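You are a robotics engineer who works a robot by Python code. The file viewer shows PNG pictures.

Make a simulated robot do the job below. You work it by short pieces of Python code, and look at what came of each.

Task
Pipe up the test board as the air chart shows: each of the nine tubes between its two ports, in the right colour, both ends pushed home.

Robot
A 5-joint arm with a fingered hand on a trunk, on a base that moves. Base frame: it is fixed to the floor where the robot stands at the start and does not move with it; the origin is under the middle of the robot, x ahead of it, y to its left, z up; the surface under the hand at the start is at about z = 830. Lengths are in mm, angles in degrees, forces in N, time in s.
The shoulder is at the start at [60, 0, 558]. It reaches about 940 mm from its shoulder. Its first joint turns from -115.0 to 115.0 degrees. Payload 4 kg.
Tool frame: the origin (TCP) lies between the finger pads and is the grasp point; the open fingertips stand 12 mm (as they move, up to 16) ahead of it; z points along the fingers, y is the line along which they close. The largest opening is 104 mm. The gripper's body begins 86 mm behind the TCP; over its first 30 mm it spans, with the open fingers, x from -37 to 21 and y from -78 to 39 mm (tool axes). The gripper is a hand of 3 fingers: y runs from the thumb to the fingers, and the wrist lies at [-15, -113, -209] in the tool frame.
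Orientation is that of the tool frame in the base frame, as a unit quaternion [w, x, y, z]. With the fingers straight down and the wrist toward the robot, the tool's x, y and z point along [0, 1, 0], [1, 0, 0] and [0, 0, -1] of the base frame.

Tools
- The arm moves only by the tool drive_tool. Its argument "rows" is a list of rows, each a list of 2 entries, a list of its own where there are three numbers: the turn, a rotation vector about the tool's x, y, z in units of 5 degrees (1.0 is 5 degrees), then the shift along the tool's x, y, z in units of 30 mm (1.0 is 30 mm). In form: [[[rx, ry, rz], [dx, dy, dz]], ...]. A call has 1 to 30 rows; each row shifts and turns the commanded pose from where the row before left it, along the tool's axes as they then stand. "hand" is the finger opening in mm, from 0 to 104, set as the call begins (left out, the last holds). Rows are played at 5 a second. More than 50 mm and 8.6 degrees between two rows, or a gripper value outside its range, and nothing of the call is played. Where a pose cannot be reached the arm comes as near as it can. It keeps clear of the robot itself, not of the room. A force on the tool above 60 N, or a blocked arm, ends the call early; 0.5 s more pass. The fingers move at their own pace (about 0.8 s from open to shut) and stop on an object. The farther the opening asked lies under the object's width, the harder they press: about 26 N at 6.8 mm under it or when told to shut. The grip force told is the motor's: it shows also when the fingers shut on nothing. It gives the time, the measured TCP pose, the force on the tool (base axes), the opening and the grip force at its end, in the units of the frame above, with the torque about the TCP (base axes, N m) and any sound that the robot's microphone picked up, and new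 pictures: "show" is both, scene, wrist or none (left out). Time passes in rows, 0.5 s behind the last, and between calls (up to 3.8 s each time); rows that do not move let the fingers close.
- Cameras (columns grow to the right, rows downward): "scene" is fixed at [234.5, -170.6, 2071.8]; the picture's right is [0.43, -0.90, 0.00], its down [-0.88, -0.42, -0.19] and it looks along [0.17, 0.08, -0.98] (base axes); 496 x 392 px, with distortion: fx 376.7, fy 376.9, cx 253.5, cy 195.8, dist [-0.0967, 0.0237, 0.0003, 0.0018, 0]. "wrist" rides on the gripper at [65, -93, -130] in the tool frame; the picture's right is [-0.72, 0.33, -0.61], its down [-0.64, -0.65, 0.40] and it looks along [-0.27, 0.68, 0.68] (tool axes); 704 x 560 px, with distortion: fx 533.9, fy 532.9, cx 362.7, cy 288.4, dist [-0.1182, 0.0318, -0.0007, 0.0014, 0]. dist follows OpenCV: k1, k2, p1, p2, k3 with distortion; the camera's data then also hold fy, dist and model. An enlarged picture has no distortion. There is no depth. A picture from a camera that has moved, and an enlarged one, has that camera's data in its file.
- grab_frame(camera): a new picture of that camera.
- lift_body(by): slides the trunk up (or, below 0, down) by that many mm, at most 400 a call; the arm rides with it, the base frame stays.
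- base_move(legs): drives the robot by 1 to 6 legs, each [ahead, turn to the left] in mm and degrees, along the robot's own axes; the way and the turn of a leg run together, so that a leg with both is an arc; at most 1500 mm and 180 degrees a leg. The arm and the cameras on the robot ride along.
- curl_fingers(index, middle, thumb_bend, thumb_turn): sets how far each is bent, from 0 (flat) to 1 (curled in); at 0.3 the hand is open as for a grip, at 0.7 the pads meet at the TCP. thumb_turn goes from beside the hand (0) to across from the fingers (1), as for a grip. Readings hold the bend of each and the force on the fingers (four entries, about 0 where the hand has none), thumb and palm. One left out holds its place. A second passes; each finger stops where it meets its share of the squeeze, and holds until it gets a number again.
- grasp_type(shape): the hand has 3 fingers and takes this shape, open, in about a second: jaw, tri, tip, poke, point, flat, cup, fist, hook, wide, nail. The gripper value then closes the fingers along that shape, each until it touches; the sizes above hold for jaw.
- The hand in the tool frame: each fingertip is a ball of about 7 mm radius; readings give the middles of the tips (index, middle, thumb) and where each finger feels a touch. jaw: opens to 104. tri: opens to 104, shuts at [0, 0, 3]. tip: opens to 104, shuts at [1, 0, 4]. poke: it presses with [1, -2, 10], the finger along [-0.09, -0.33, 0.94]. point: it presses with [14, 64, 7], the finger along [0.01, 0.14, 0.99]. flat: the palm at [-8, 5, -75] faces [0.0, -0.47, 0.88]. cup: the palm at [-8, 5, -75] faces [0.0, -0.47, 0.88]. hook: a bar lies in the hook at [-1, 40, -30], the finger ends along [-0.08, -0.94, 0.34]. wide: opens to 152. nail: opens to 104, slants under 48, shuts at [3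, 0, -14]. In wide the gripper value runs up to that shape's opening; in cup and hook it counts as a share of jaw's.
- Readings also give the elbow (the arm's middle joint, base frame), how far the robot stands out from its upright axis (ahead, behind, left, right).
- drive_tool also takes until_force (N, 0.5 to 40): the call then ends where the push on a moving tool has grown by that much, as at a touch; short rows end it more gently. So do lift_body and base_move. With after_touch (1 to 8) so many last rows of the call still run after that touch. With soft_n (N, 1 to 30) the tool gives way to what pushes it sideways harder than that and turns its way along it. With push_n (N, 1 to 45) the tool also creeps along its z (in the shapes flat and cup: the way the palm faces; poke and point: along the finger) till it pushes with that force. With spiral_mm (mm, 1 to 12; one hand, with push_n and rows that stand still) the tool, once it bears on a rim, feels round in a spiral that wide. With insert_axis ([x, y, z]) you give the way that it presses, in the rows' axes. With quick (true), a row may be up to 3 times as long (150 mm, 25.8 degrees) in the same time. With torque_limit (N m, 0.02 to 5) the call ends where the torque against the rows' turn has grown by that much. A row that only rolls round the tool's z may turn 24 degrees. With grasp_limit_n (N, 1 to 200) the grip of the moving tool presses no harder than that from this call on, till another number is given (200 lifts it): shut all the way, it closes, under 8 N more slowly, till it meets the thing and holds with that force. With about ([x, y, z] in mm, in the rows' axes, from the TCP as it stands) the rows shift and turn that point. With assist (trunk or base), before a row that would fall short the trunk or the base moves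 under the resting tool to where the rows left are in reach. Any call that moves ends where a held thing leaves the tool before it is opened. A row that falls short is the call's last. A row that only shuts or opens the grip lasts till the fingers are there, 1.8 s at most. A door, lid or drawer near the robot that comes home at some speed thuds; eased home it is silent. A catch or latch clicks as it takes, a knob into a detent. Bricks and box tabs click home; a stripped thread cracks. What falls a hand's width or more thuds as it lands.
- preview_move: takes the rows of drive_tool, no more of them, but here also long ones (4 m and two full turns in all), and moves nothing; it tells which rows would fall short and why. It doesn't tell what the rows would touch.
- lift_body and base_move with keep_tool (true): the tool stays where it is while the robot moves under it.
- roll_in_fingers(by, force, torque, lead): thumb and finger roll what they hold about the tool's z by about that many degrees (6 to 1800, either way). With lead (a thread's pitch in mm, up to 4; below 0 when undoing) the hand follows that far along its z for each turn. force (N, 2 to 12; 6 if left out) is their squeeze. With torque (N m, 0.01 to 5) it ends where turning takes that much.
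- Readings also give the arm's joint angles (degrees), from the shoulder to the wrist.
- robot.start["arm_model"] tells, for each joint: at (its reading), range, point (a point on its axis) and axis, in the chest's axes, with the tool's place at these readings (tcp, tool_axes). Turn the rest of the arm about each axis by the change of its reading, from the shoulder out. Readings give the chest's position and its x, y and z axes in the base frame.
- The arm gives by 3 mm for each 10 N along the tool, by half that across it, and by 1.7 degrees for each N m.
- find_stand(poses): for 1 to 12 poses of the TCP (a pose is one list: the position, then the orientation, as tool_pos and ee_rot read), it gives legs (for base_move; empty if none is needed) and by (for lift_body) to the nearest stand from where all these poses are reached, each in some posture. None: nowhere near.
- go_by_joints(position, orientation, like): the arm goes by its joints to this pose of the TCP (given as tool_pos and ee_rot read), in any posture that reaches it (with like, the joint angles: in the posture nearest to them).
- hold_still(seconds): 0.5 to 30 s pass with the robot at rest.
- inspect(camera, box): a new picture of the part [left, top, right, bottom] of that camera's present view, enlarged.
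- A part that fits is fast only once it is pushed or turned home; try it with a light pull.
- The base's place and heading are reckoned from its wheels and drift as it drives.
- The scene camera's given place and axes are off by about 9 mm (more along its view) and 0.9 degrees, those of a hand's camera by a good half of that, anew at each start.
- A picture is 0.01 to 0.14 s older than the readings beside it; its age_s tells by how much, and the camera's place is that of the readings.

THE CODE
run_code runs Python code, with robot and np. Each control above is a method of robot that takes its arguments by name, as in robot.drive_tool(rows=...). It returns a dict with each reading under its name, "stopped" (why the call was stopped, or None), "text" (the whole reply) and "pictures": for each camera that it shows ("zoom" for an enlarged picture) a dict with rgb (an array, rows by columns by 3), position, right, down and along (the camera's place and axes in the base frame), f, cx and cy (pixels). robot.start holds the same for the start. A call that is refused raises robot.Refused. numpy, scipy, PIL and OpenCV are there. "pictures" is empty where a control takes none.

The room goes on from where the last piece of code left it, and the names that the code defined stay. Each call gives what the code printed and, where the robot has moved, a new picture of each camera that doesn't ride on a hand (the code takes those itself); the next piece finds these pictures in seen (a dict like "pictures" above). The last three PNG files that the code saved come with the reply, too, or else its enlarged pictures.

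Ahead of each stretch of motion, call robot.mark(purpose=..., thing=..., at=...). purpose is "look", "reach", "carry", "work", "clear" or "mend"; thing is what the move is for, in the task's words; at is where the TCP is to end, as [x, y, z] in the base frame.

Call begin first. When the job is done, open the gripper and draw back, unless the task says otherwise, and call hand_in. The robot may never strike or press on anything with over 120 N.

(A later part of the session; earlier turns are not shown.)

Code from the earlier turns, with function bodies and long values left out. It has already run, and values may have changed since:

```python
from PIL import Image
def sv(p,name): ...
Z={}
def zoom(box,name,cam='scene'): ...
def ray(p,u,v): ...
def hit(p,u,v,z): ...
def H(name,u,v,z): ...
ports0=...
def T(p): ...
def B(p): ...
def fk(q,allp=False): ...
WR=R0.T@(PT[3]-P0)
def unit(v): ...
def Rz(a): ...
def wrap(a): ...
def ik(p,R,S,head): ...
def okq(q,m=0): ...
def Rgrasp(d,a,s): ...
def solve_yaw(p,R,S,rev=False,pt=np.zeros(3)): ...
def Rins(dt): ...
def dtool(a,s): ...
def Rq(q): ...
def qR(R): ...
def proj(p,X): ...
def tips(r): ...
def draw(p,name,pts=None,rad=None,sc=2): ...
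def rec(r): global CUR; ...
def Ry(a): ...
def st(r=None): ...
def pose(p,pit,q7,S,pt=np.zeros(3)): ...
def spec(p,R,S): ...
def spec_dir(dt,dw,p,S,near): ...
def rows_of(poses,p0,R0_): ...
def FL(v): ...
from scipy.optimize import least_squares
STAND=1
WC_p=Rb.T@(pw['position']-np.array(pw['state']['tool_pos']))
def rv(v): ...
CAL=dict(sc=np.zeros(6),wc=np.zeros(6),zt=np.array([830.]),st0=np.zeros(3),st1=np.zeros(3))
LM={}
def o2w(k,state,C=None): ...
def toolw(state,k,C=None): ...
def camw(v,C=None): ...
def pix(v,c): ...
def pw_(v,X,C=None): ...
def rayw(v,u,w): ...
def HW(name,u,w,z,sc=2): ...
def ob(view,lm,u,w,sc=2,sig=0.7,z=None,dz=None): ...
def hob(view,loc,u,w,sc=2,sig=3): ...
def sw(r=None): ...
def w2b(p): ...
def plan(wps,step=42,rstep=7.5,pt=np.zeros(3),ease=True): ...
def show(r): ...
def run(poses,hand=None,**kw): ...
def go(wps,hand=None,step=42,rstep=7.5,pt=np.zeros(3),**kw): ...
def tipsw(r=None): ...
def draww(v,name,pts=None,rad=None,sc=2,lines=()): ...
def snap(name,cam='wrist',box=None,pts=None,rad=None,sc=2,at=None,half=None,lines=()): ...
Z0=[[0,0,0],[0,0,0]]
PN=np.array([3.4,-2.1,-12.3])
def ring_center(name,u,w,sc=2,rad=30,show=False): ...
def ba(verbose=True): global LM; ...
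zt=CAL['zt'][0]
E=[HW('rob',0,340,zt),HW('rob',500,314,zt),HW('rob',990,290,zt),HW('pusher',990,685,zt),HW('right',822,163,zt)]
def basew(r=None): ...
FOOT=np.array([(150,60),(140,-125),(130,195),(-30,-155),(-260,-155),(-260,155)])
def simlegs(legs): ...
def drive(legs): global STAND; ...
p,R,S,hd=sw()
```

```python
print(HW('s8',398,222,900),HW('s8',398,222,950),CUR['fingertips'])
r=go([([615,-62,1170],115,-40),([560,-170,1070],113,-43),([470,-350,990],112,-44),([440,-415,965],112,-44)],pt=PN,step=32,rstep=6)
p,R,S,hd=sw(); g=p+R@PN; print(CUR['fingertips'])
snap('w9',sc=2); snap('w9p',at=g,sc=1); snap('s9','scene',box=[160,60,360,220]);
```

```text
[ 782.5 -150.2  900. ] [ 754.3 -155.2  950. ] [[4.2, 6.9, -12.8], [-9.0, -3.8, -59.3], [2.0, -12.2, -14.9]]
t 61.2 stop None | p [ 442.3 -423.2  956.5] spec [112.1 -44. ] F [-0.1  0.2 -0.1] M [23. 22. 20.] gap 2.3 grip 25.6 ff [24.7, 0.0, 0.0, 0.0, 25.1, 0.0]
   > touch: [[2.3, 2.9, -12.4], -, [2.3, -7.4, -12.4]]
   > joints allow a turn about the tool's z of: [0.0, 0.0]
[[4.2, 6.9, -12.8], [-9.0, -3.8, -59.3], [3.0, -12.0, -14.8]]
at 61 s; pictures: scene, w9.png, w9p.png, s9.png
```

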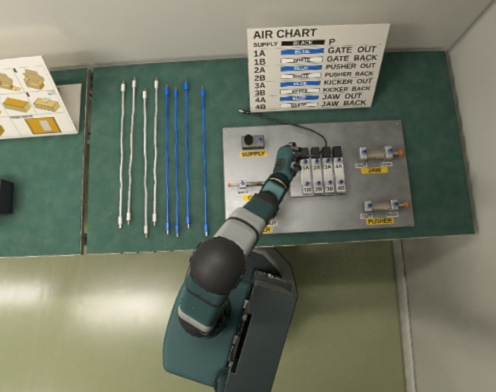

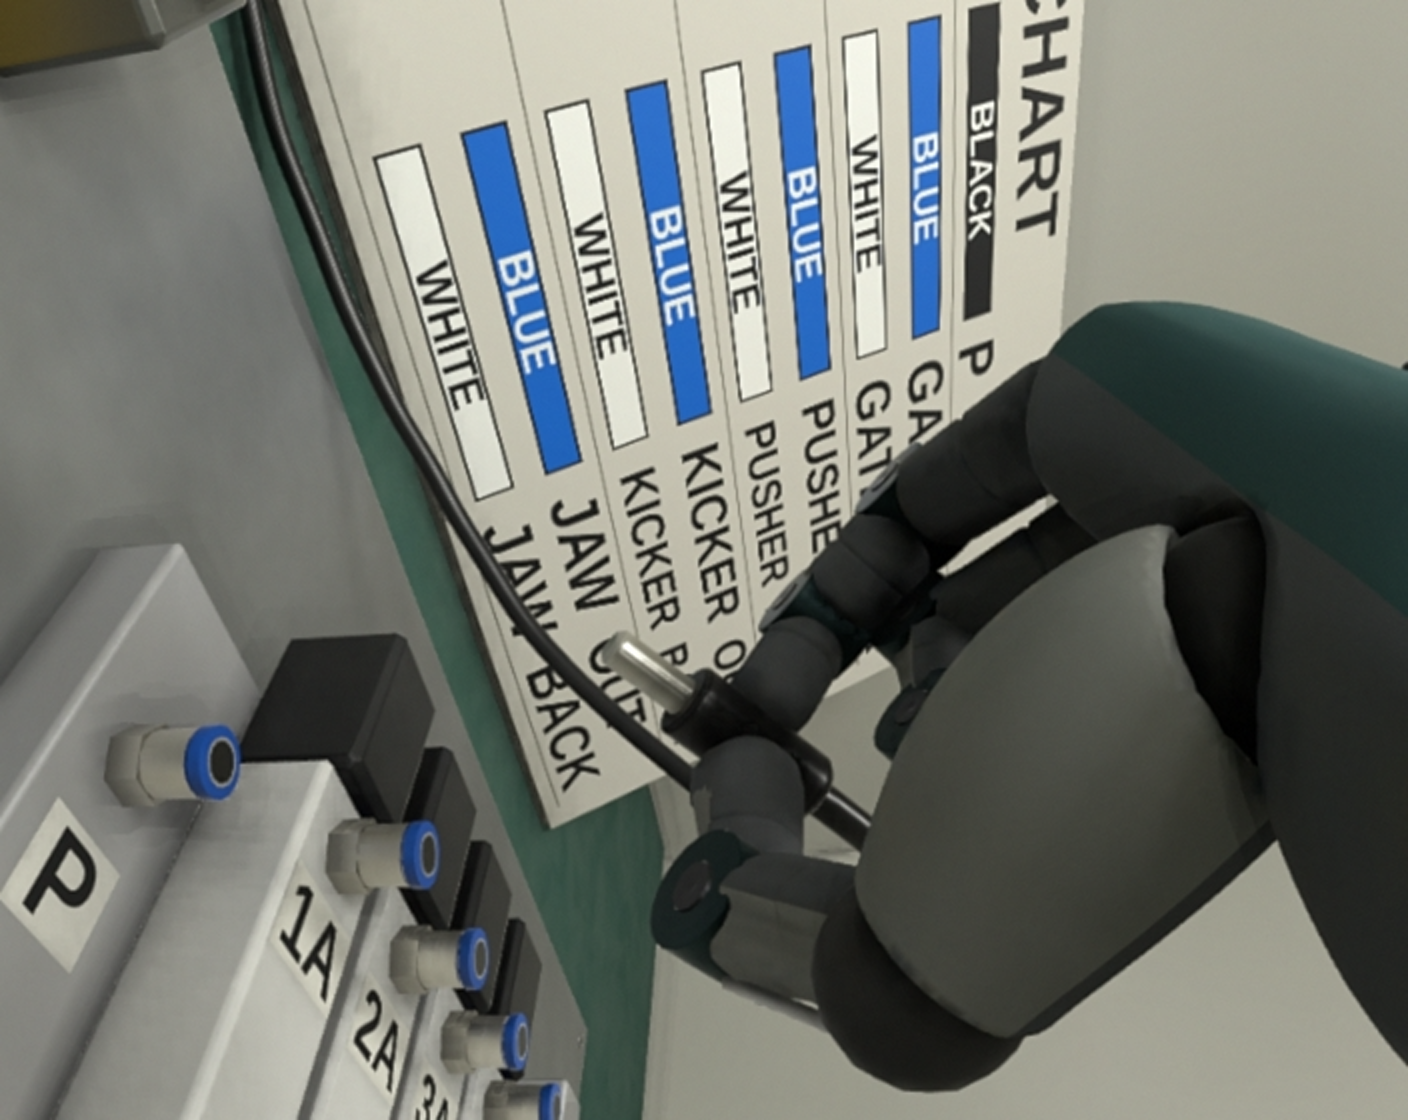

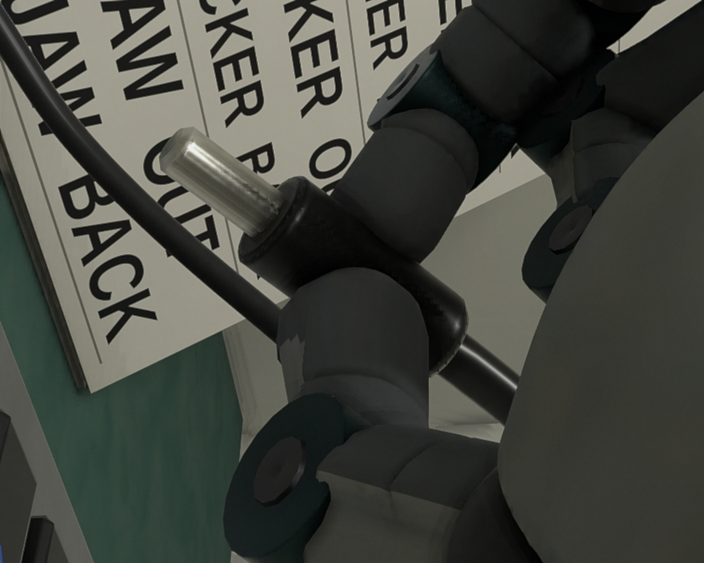

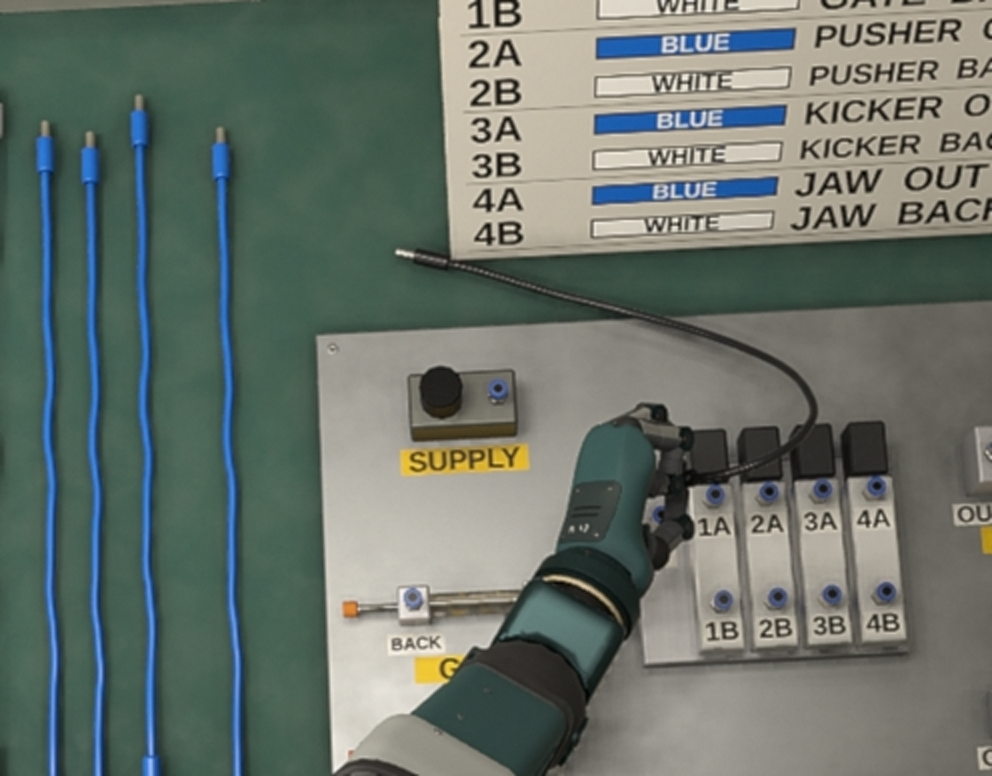

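```python
for n,b in dict(P=(223,762),A1=(428,854),A2=(479,958),A3=(521,1041)).items():
    c=ring_center('w9',*b,2,45); print(n,c); ob('w9',n,c[0],c[1],sig=0.7)
ob('w9','chartR',550,828); ob('w9','blkbar',990,314,sig=1.5)
ba(); print({k:LM[k] for k in('P','A1','A2','A3','S')})
RS,LS,RM,LMm=6.1,26.0,3.0,14.0
def plug_lines(tip,d,v):
    d=unit(d); a=unit(np.cross(d,[0.3,0.5,0.8])); b=np.cross(d,a); t=np.linspace(0,2*np.pi,40)[:,None]; L=[]
    o,_=camw(v); n=unit(np.cross(d,tip-o))
    for s_,r_ in((0,RM),(LMm,RS),(LMm+LS,RS)): L.append(tip-d*s_+r_*(a*np.cos(t)+b*np.sin(t)))
    for sg in(1,-1): L+= [[tip+sg*n*RM,tip-d*LMm+sg*n*RM],[tip-d*LMm+sg*n*RS,tip-d*(LMm+LS)+sg*n*RS]]
    return L
def pinch(state):
    t=state.get('touch'); 
    if t and t[0] is not None and t[2] is not None: return (np.array(t[0])+t[2])/2
    f=np.array(state['fingertips']); return (f[0]+f[2])/2
def fitplug(obs,held=True,d0=None,z=None,sk=4,draw_=True):
    """obs: (view, s mm from the tip or None for any point on the axis, u, w, sc)"""
    v0=Z[obs[0][0]]; p,R=toolw(v0['state'],v0['stand'])
    if held: g=p+R@pinch(v0['state']); d0=R@unit(d0 if d0 is not None else [0.8,0,0.5]); x0=np.r_[g+27*d0,d0]
    else: o=obs[0]; d0=unit(d0); x0=np.r_[HW(o[0],o[2],o[3],z or 838,o[4])+d0*o[1],d0]
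    def f(x):
        tip,d=x[:3],unit(x[3:]); e=[[(np.linalg.norm(x[3:])-1)*10]]
        for vn,s_,u,w,sc in obs:
            v=Z[vn]; q=np.array([(u+0.5)/sc-0.5,(w+0.5)/sc-0.5]); sg=2.0/sc
            if s_ is None:
                a,b=pw_(v,[tip,tip-40*d]); t=unit(b-a); e.append([(t[0]*(q-a)[1]-t[1]*(q-a)[0])/sg])
            else: e.append((pw_(v,tip-s_*d)[0]-q)/sg)
        if held:
            r=g-tip; e.append((r-d*(r@d))/1.0); e.append([np.degrees(d@R[:,1])/sk])
        elif z is not None: e.append([(tip[2]-20*d[2]-z)/0.5,np.degrees(d[2])/3])
        return np.concatenate(e)
    s=least_squares(f,x0); tip,d=s.x[:3],unit(s.x[3:]); dt=R.T@d; tt=R.T@(tip-p)
    print('fit cost %.1f'%s.cost,'tip',tip,'d',np.round(d*100),'tilt from down %.1f'%np.degrees(np.arccos(-d[2])),'az %.1f'%np.degrees(np.arctan2(d[1],d[0])))
    if held: print('  in tool: tip',tt,'a %.1f'%np.degrees(np.arctan2(dt[0],dt[2])),'skew %.1f'%np.degrees(np.arcsin(dt[1])),'pinch from tip %.1f'%((tip-g)@d))
    if draw_:
        for vn in dict.fromkeys((o[0],o[4]) for o in obs): draww(Z[vn[0]],vn[0]+'f',sc=vn[1],lines=plug_lines(tip,d,Z[vn[0]]))
    return (tt,dt) if held else (tip,d)
tt,dt=fitplug([('w9p',0,177,147,1),('w9p',14,272,221,1),('w9p',40,436,330,1),('w9p',None,513,400,1)])
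snap('s9p','scene',at=g);
```

```text
P (221.8292236328125, 761.9765090942383, array([29. , 51.4]))
A1 None
Traceback (most recent call last):
  File "code29", line 3, in <module>
    c=ring_center('w9',*b,2,45); print(n,c); ob('w9',n,c[0],c[1],sig=0.7)
                                                       ~^^^
TypeError: 'NoneType' object is not subscriptable
at 61 s; pictures: none, as the robot has not moved
```

```python
for n,b in dict(A1=(429,854),A2=(480,958),A3=(522,1041)).items(): ob('w9',n,*b,sig=0.8)
ob('w9','chartR',550,828); ob('w9','blkbar',990,314,sig=1.5)
ba(); print({k:LM[k] for k in('P','A1','A2','A3','S')})
RS,LS,RM,LMm=6.1,26.0,3.0,14.0
def plug_lines(tip,d,v):
    d=unit(d); a=unit(np.cross(d,[0.3,0.5,0.8])); b=np.cross(d,a); t=np.linspace(0,2*np.pi,40)[:,None]; L=[]
    o,_=camw(v); n=unit(np.cross(d,tip-o))
    for s_,r_ in((0,RM),(LMm,RS),(LMm+LS,RS)): L.append(tip-d*s_+r_*(a*np.cos(t)+b*np.sin(t)))
    for sg in(1,-1): L+= [[tip+sg*n*RM,tip-d*LMm+sg*n*RM],[tip-d*LMm+sg*n*RS,tip-d*(LMm+LS)+sg*n*RS]]
    return L
def pinch(state):
    t=state.get('touch'); 
    if t and t[0] is not None and t[2] is not None: return (np.array(t[0])+t[2])/2
    f=np.array(state['fingertips']); return (f[0]+f[2])/2
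def fitplug(obs,held=True,d0=None,z=None,sk=4,draw_=True):
    """obs: (view, s mm from the tip or None for any point on the axis, u, w, sc)"""
    v0=Z[obs[0][0]]; p,R=toolw(v0['state'],v0['stand'])
    if held: g=p+R@pinch(v0['state']); d0=R@unit(d0 if d0 is not None else [0.8,0,0.5]); x0=np.r_[g+27*d0,d0]
    else: o=obs[0]; d0=unit(d0); x0=np.r_[HW(o[0],o[2],o[3],z or 838,o[4])+d0*o[1],d0]
    def f(x):
        tip,d=x[:3],unit(x[3:]); e=[[(np.linalg.norm(x[3:])-1)*10]]
        for vn,s_,u,w,sc in obs:
            v=Z[vn]; q=np.array([(u+0.5)/sc-0.5,(w+0.5)/sc-0.5]); sg=2.0/sc
            if s_ is None:
                a,b=pw_(v,[tip,tip-40*d]); t=unit(b-a); e.append([(t[0]*(q-a)[1]-t[1]*(q-a)[0])/sg])
            else: e.append((pw_(v,tip-s_*d)[0]-q)/sg)
        if held:
            r=g-tip; e.append((r-d*(r@d))/1.0); e.append([np.degrees(d@R[:,1])/sk])
        elif z is not None: e.append([(tip[2]-20*d[2]-z)/0.5,np.degrees(d[2])/3])
        return np.concatenate(e)
    s=least_squares(f,x0); tip,d=s.x[:3],unit(s.x[3:]); dt=R.T@d; tt=R.T@(tip-p)
    print('fit cost %.1f'%s.cost,'tip',tip,'d',np.round(d*100),'tilt from down %.1f'%np.degrees(np.arccos(-d[2])),'az %.1f'%np.degrees(np.arctan2(d[1],d[0])))
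    if held: print('  in tool: tip',tt,'a %.1f'%np.degrees(np.arctan2(dt[0],dt[2])),'skew %.1f'%np.degrees(np.arcsin(dt[1])),'pinch from tip %.1f'%((tip-g)@d))
    if draw_:
        for vn in dict.fromkeys((o[0],o[4]) for o in obs): draww(Z[vn[0]],vn[0]+'f',sc=vn[1],lines=plug_lines(tip,d,Z[vn[0]]))
    return (tt,dt) if held else (tip,d)
fitplug([('w4',0,123,214,1),('w4',14,239,252,1),('w4',40,440,322,1)])
fitplug([('w6p',0,157,179,1),('w6p',14,263,232,1),('s6p',0,315,415,2),('s6p',14,401,418,2),('w6p',None,525,374,1)],draw_=False)
tt,dt=fitplug([('w9p',0,177,147,1),('w9p',14,272,221,1),('w9p',40,436,330,1),('w9p',None,513,400,1)])
snap('s9p','scene',at=g);
```

```text
cost 29.518645028081135 252
{'sc': [1.9, -4.02, -5.96, -0.79, -0.01, -0.09], 'wc': [0.48, -6.46, 1.78, 0.12, 0.33, -0.54], 'zt': [832.55], 'st0': [-0.0, 0.0, 0.0], 'st1': [-17.04, -8.98, -1.49], 'st2': [-4.43, -7.3, -1.22]}
tfar rms 0.35 []
w1 rms 0.44 []
supply rms 0.22 []
w2 rms 0.56 []
s2 rms 0.21 []
valves rms 0.05 []
gk rms 0.0 []
jaw rms 0.0 []
pusher rms 0.0 []
w6s rms 0.24 []
w6 rms 0.75 []
blackR rms 0.19 []
s6p rms 0.09 []
w6p rms 0.49 []
w7 rms 0.29 []
w9 rms 0.44 []
hand s1 [-0.9 58.2  3. ] [-0.1  1.7]
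hand s1 [  0.3 -60.3   2. ] [-1.6 -2.6]
hand w1 [-0.9 58.2  3. ] [0.3 1.9]
hand tips0 [ 6.1 58.1  3.3] [ 1.1 -1.5]
hand tips0 [-10.7  58.6   3.9] [-0.2  1.3]
hand w2 [  1.2  22.  -13.9] [2.2 0.6]
hand w2 [  1.7 -24.7 -14.1] [-1.5 -0.4]
hand s2 [  1.2  22.  -13.9] [-0.1  0.5]
hand s2 [  1.7 -24.7 -14.1] [-0.8 -0.3]
{'P': array([ 439.4, -416.2,  873.1]), 'A1': array([ 445.1, -450.1,  898.5]), 'A2': array([ 445. , -486.3,  898.9]), 'A3': array([ 445. , -522.4,  899.4]), 'S': array([ 528.8, -308.3,  891.6])}
fit cost 7.7 tip [620.7 -70.9 835.2] d [  5. 100.  -7.] tilt from down 85.7 az 87.3
  in tool: tip [23.8 -0.4  3.9] a 52.3 skew 1.7 pinch from tip 26.1
fit cost 12.8 tip [ 498.1 -434.9 1394.5] d [ 26.  94. -23.] tilt from down 76.6 az 74.3
  in tool: tip [25.5  1.9  1.9] a 60.9 skew 6.9 pinch from tip 27.0
fit cost 43.6 tip [ 455.4 -409.4  940.7] d [ 60.  22. -77.] tilt from down 39.8 az 20.5
  in tool: tip [24.1  8.6  4.1] a 55.1 skew 20.2 pinch from tip 29.4
at 61 s; pictures: w4f.png, w9pf.png, s9p.png
```

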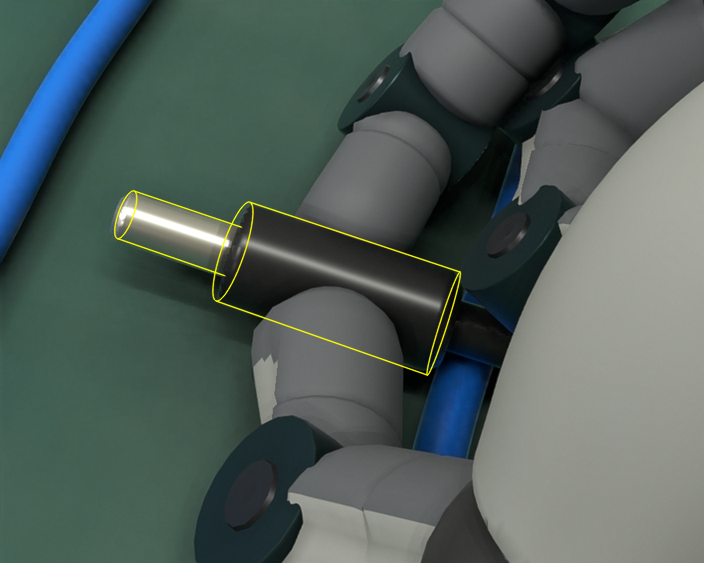

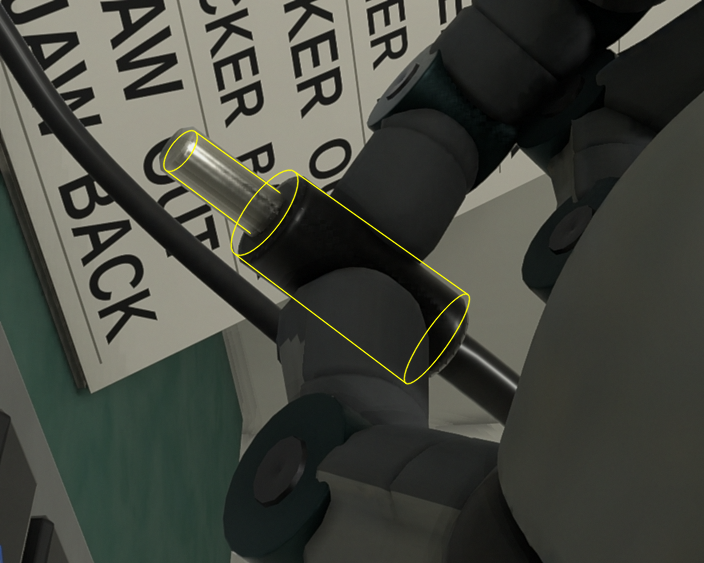

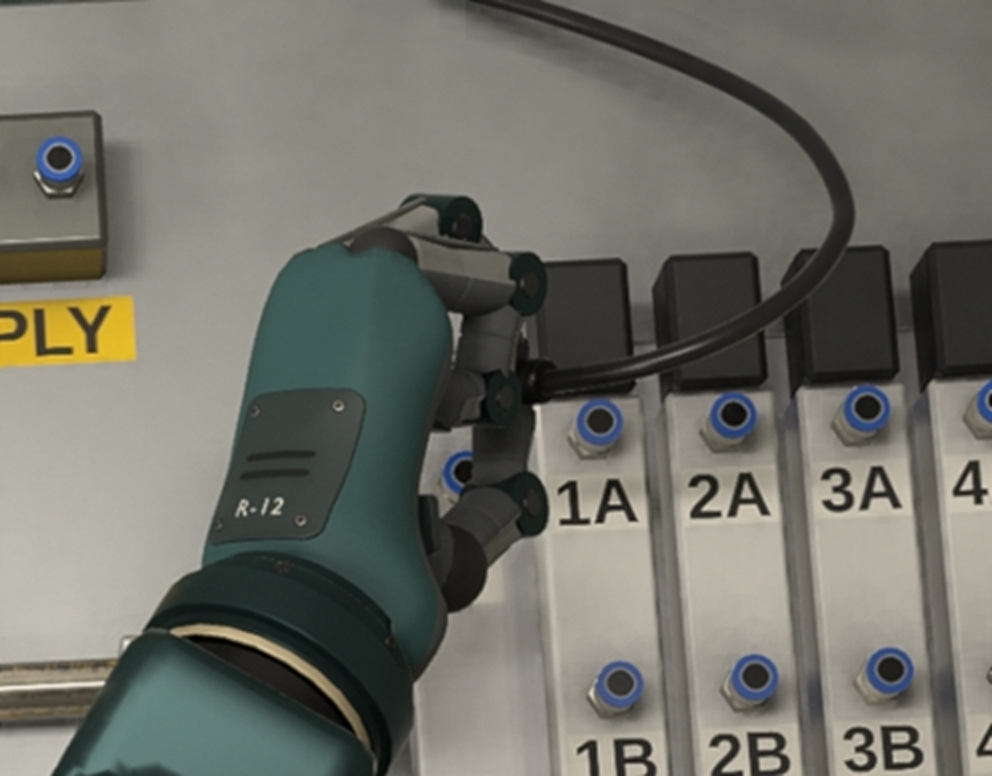

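```python
def bright(name,box=None,gam=0.5,sc=2,lines=()):
    v=dict(Z[name]); v['rgb']=(255*(np.asarray(v['rgb'])/255.)**gam); draww(v,name+'b',sc=sc,lines=lines)
    if box is not None: Image.open(name+'b.png').crop(box).save(name+'b.png')
snap('w9q',at=g+[8,3,-8],half=75,sc=None); bright('w9q',sc=1)
im=Image.open('s9p.png').crop((460,310,620,450)).resize((800,700),Image.LANCZOS); Image.fromarray((255*(np.asarray(im)/255.)**0.5).astype(np.uint8)).save('crop.png')
print(LM['P'],sw()[1].T@[0,0,-1])
```

```text
[ 439.4 -416.2  873.1] [ 0.6 -0.3  0.7]
at 61 s; pictures: w9qb.png, crop.png
```

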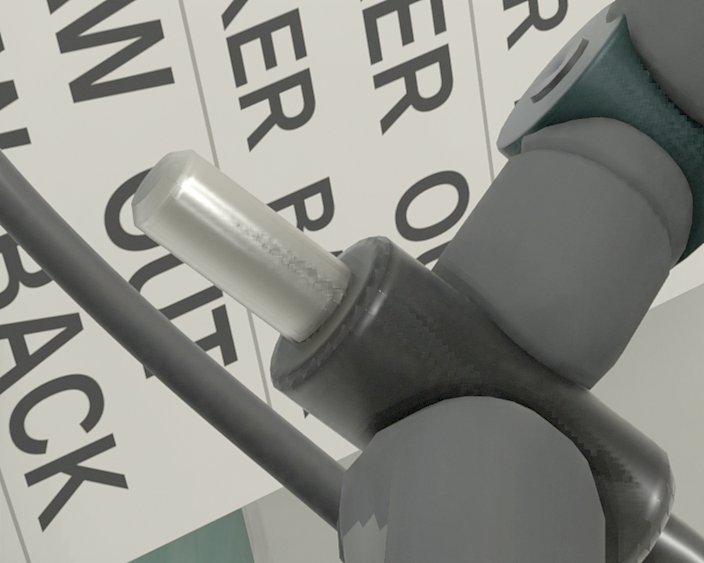

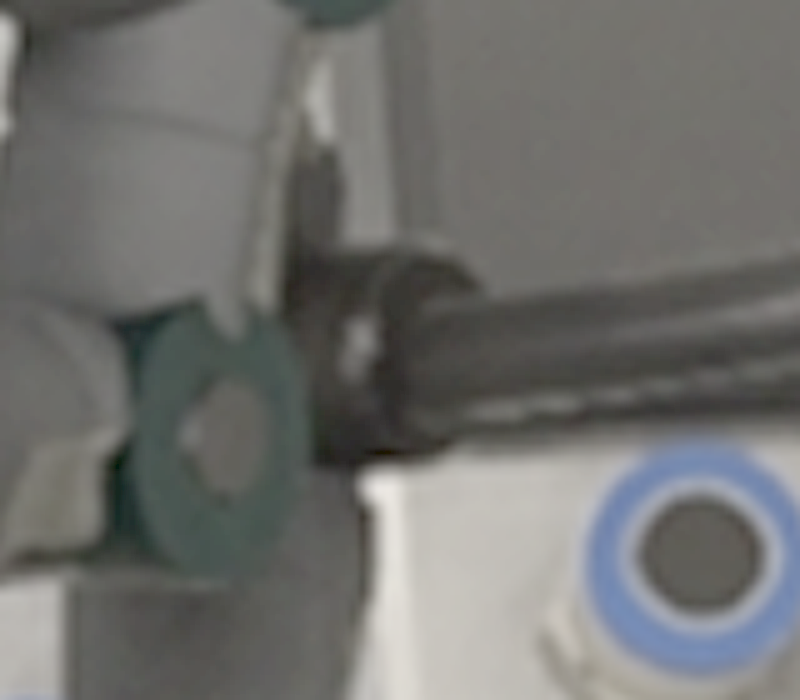

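```python
RS,LS,RM,LMm=5.9,26.0,3.0,14.0
tt,dt=fitplug([('w9q',0,160,190,1),('w9q',14,326,309,1),('w9p',0,177,147,1),('w9p',40,438,332,1),('w9p',None,513,400,1),('s9p',40,544,381,2),('s9p',None,524,383,2)],sk=15)
```

```text
fit cost 50.9 tip [ 453.7 -407.5  940.7] d [ 46.  41. -78.] tilt from down 38.3 az 41.6
  in tool: tip [25.2  7.1  2.4] a 66.4 skew 12.6 pinch from tip 28.3
at 61 s; pictures: w9qf.png, w9pf.png, s9pf.png
```

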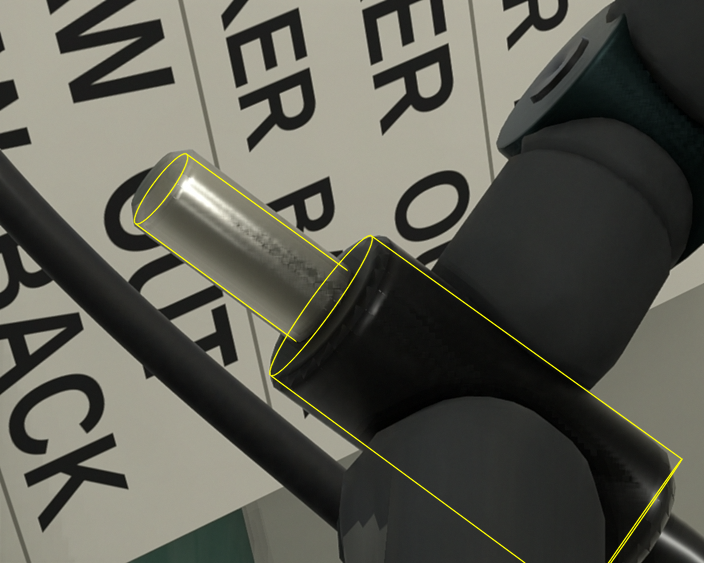

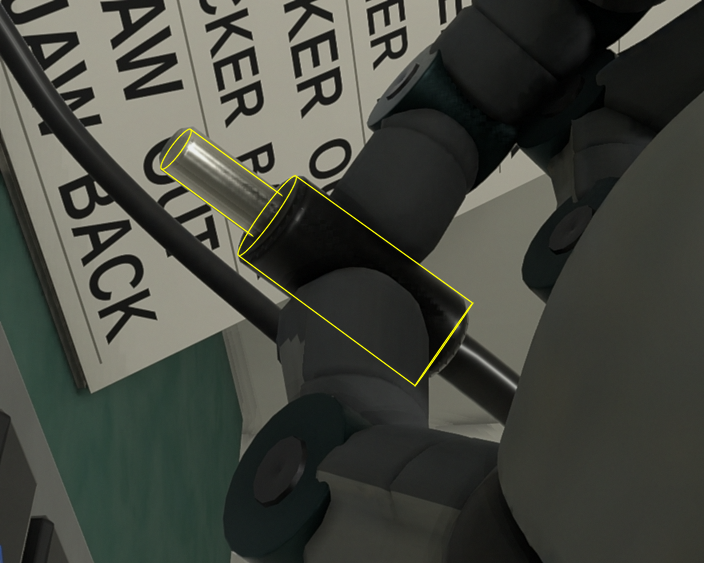

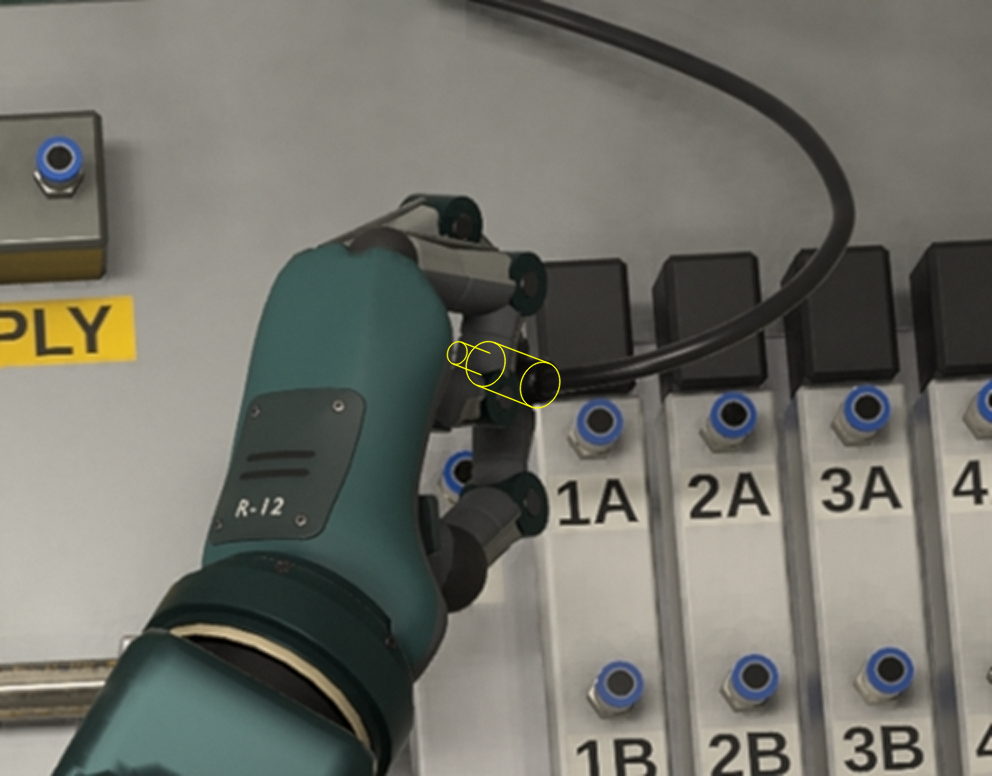

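```python
p,R,S,hd=sw(); np.set_printoptions(precision=2)
for a in (45,50,56,62,70,80): print(a,spec_dir(dtool(a,1),[0,0,-1],LM['P'],S,[112,-60]))
for P_ in ([560,-340,1150],[590,-280,1310],[470,-160,1310]):
    v=spec_dir(dtool(80,1),[-0.1,-0.5,-0.85],np.array(P_,float),S,[90,-100]); pp,RR=pose(np.array(P_,float),v[0],v[1],S,PN); print(v,ik(pp,RR,S,hd)[0],'h',RR[:,2],'y',RR[:,1],'wrist',pp+RR@WR,'cam',pp+RR@WC_p)
np.set_printoptions(precision=1)
```

```text
45 (np.float64(124.38261317158525), np.float64(-58.95952323452261), np.float64(9.478356889809747e-07))
50 (np.float64(120.88718911983875), np.float64(-63.20672491696282), np.float64(3.7847591379576584e-07))
56 (np.float64(116.52499237779845), np.float64(-67.9060723798131), np.float64(1.7162213249048603e-06))
62 (np.float64(112.02021477939363), np.float64(-72.25562707123164), np.float64(2.933803446499528e-05))
70 (np.float64(105.85164777109752), np.float64(-77.64475711276312), np.float64(2.9620727471291504e-10))
80 (np.float64(97.97150669003511), np.float64(-83.94258200234582), np.float64(3.209654204834491e-09))
(np.float64(95.50233844528141), np.float64(-115.02534122460631), np.float64(1.3596905427730614e-08)) [  88.22    9.7   126.47  -40.66 -115.03] h [ 0.61 -0.77  0.18] y [ 0.76  0.51 -0.39] wrist [ 358.75 -238.22 1175.74] cam [ 404.38 -317.07 1107.62]
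(np.float64(99.30666196944156), np.float64(-115.23743212307755), np.float64(5.288446968702814e-08)) [  81.88   -1.51  108.41   -7.59 -115.24] h [ 0.7  -0.7   0.12] y [ 0.67  0.6  -0.43] wrist [ 380.88 -201.48 1350.34] cam [ 430.35 -274.1  1278.1 ]
(np.float64(106.18592502644145), np.float64(-114.51392323970884), np.float64(1.4561769683245773e-06)) [  70.28  -25.08  124.91    6.36 -114.51] h [ 0.84 -0.55  0.02] y [ 0.49  0.73 -0.49] wrist [ 255.9  -125.21 1376.9 ] cam [ 309.65 -185.61 1296.89]
at 61 s; pictures: none, as the robot has not moved
```

```python
robot.mark(purpose='mend',thing='black tube: lay it to the left and let the plug turn back in the pinch',at=w2b([590,-200,1300]))
def sd(P_,dw,a=80,s=1,near=(95,-100),dt=None):
    v=spec_dir(dtool(a,s) if dt is None else dt,dw,np.array(P_,float),sw()[2],near); return (np.array(P_,float),v[0],v[1])
r=go([sd([520,-380,1080],[0,-0.1,-1]),sd([600,-290,1230],[0.15,-0.47,-0.87]),sd([590,-200,1300],[0.15,-0.5,-0.85])],pt=PN,step=32,rstep=7)
p,R,S,hd=sw(); g=p+R@PN; print(CUR['fingertips'])
snap('w10p',at=g,sc=1); snap('s10','scene',box=[120,20,350,205]);
```

```text
t 65.5 stop None | p [ 600.  -206.9 1307.7] spec [  87.2 -113.5] F [0.2 0.2 0. ] M [-22.  23.  10.] gap 2.3 grip 26.0 ff [24.9, 0.0, 0.0, 0.1, 25.4, 0.1]
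   > touch: [[3.7, 2.5, -12.1], -, [4.5, -7.1, -11.8]]
   > joints allow a turn about the tool's z of: [0.0, 0.0]
[[4.2, 6.9, -12.8], [-9.0, -3.8, -59.3], [3.0, -12.0, -14.8]]
at 66 s; pictures: scene, w10p.png, s10.png
```

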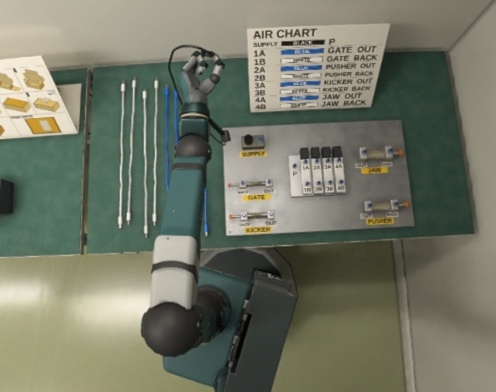

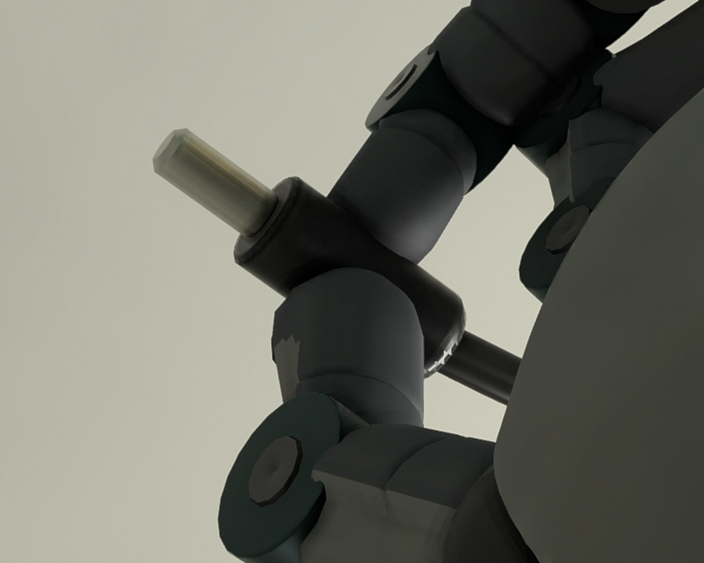

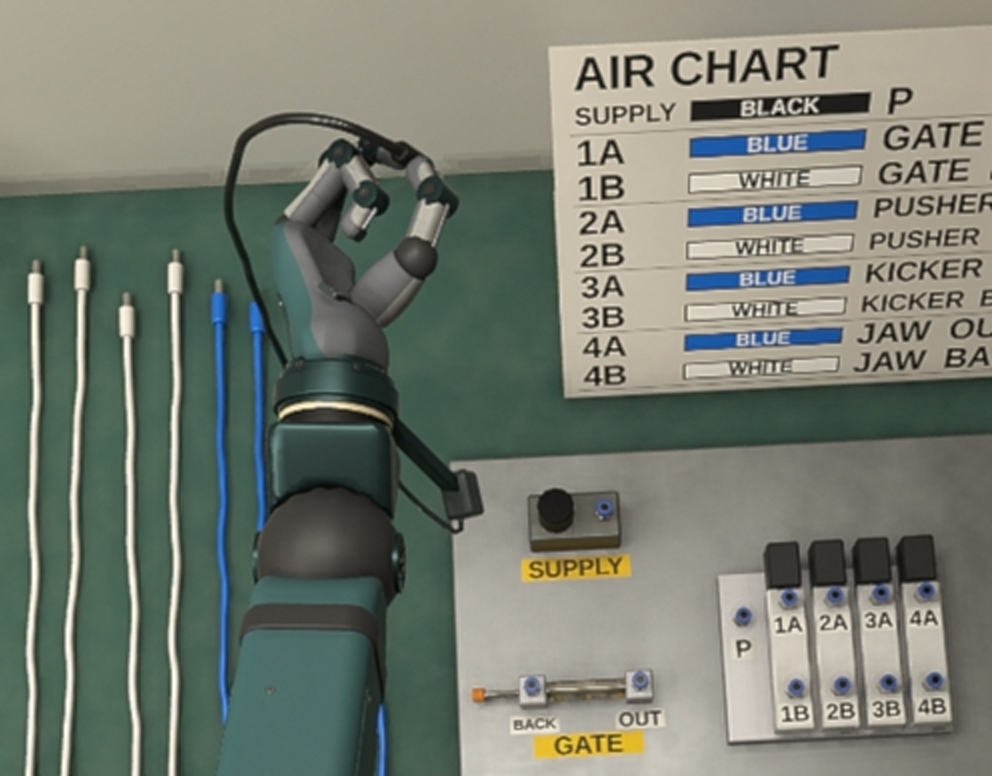

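```python
r=rec(robot.hold_still(seconds=5)); show(r)
snap('w11p',at=g,sc=1); snap('s11p','scene',at=g);
```

```text
t 74.5 stop None | p [ 600.2 -206.7 1307.5] spec [  87.2 -113.5] F [ 1.8 -0.2 -0.3] M [ -9.   5. -20.] gap 2.5 grip 25.4 ff [26.8, 0.0, 0.0, 0.0, 26.2, 0.0]
   > mean force: [-0.08, 0.06, -0.32]
   > touch: [[1.5, 2.5, -11.1], -, [4.1, -8.2, -12.7]]
at 75 s; pictures: scene, w11p.png, s11p.png
```

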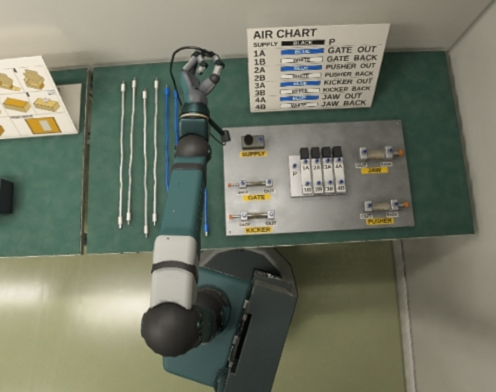

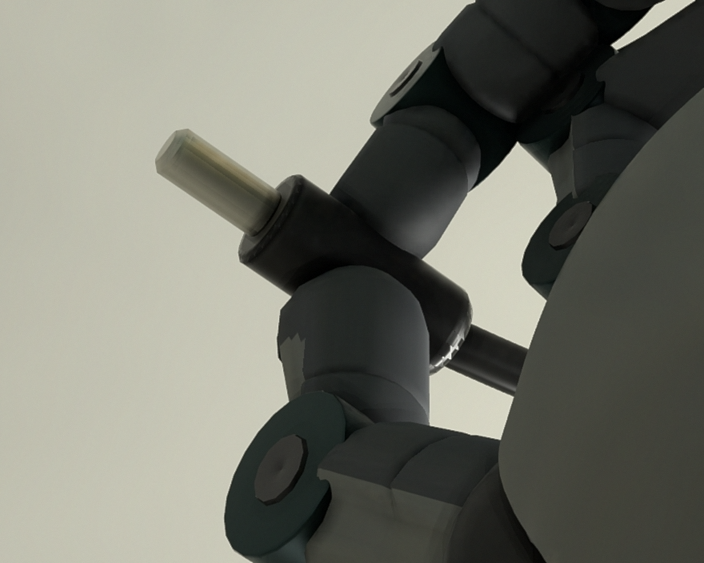

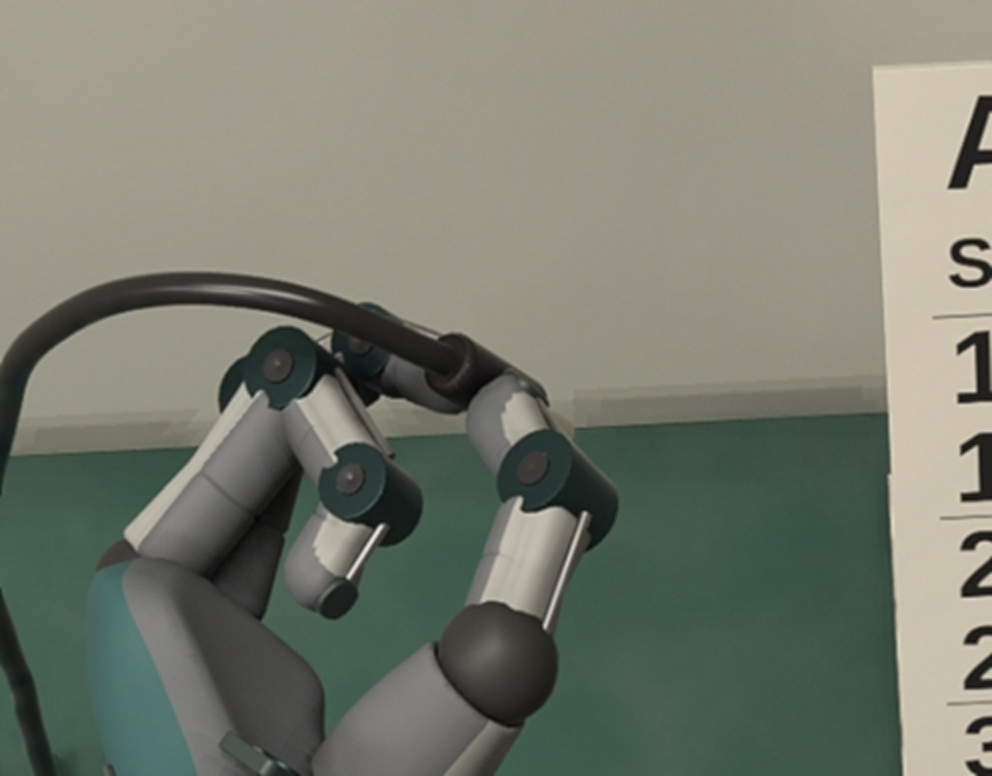

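```python
def fp2(*a,**k): return fitplug(*a,**k)
r=rec(robot.drive_tool(rows=[Z0]*4,hand=0,grasp_limit_n=9)); show(r); print(r['fingertips'])
snap('w12p',at=g,sc=1); snap('s12p','scene',at=g);
```

```text
t 76.2 stop None | p [ 600.2 -207.5 1307.5] spec [  87.2 -113.5] F [-0.5 -0.3 -0.8] M [-37. -26. -30.] gap 3.9 grip 9.1 ff [10.2, 0.0, 0.1, 0.1, 9.7, 0.0]
   > mean force: [-0.02, -0.14, -0.11]
   > touch: [[2.0, 2.7, -11.1], -, [3.3, -7.9, -12.2]]
   > joints allow a turn about the tool's z of: [0.0, 0.0]
[[3.6, 6.5, -14.2], [-9.0, -3.8, -59.3], [1.3, -13.8, -15.2]]
at 77 s; pictures: scene, w12p.png, s12p.png
```

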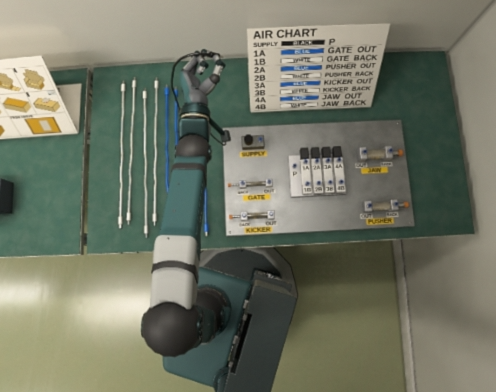

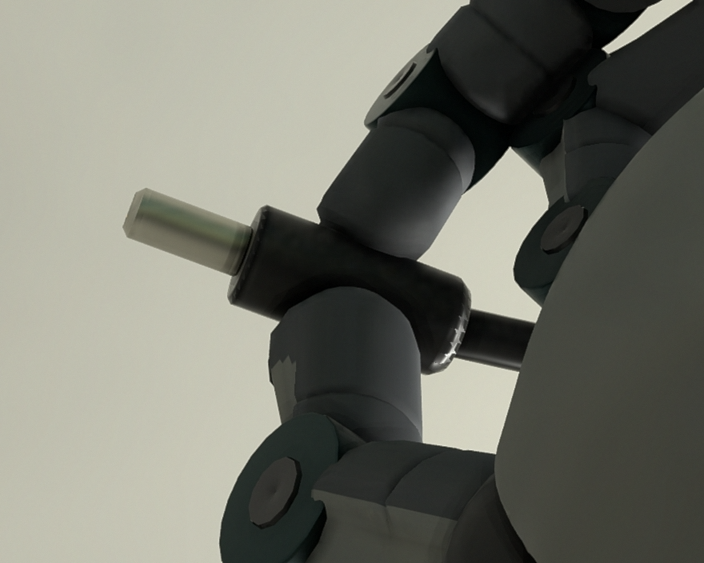

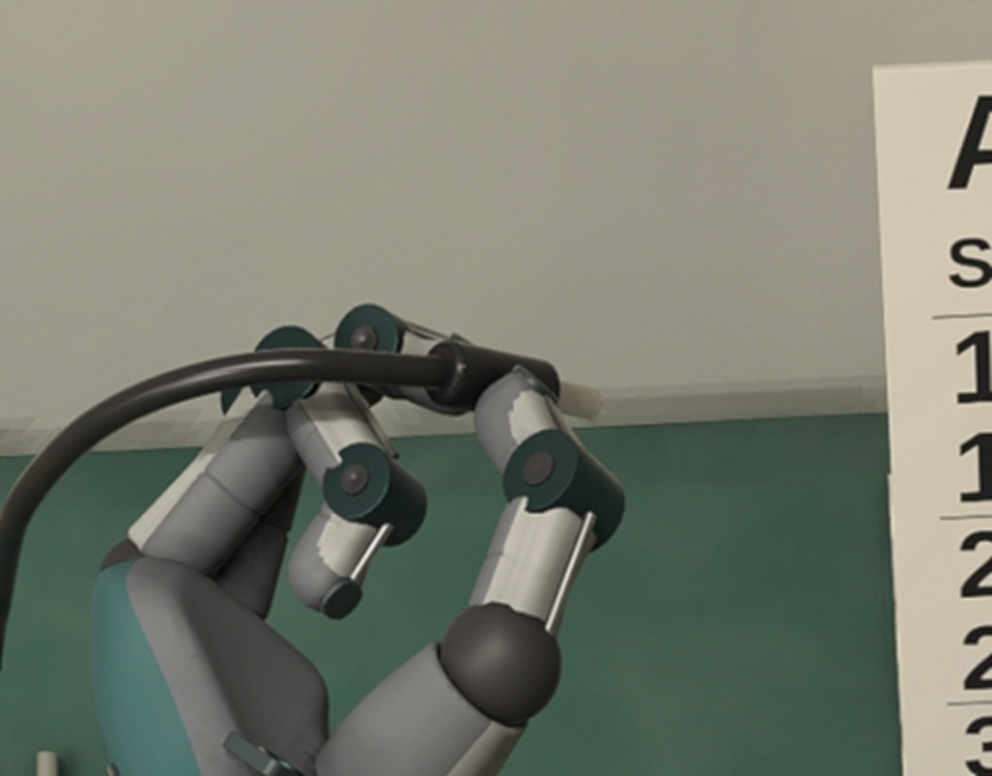

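```python
r=rec(robot.drive_tool(rows=[Z0],hand=0,grasp_limit_n=200)); show(r); print(r['fingertips'])
snap('w13p',at=g,sc=1); snap('s13p','scene',at=g);
```

```text
t 81.1 stop None | p [ 600.2 -207.6 1307.4] spec [  87.2 -113.5] F [ 1.  -0.3 -0.7] M [-38.  55.   0.] gap 3.4 grip 26.6 ff [22.8, 0.1, 0.1, 0.0, 22.0, 0.0]
   > mean force: [0.35, 0.01, -0.51]
   > touch: [[0.3, 3.4, -9.9], -, [2.5, -8.1, -9.6]]
   > joints allow a turn about the tool's z of: [0.0, 0.0]
[[3.2, 7.9, -13.2], [-8.9, -2.6, -57.7], [4.2, -12.2, -16.0]]
at 81 s; pictures: scene, w13p.png, s13p.png
```

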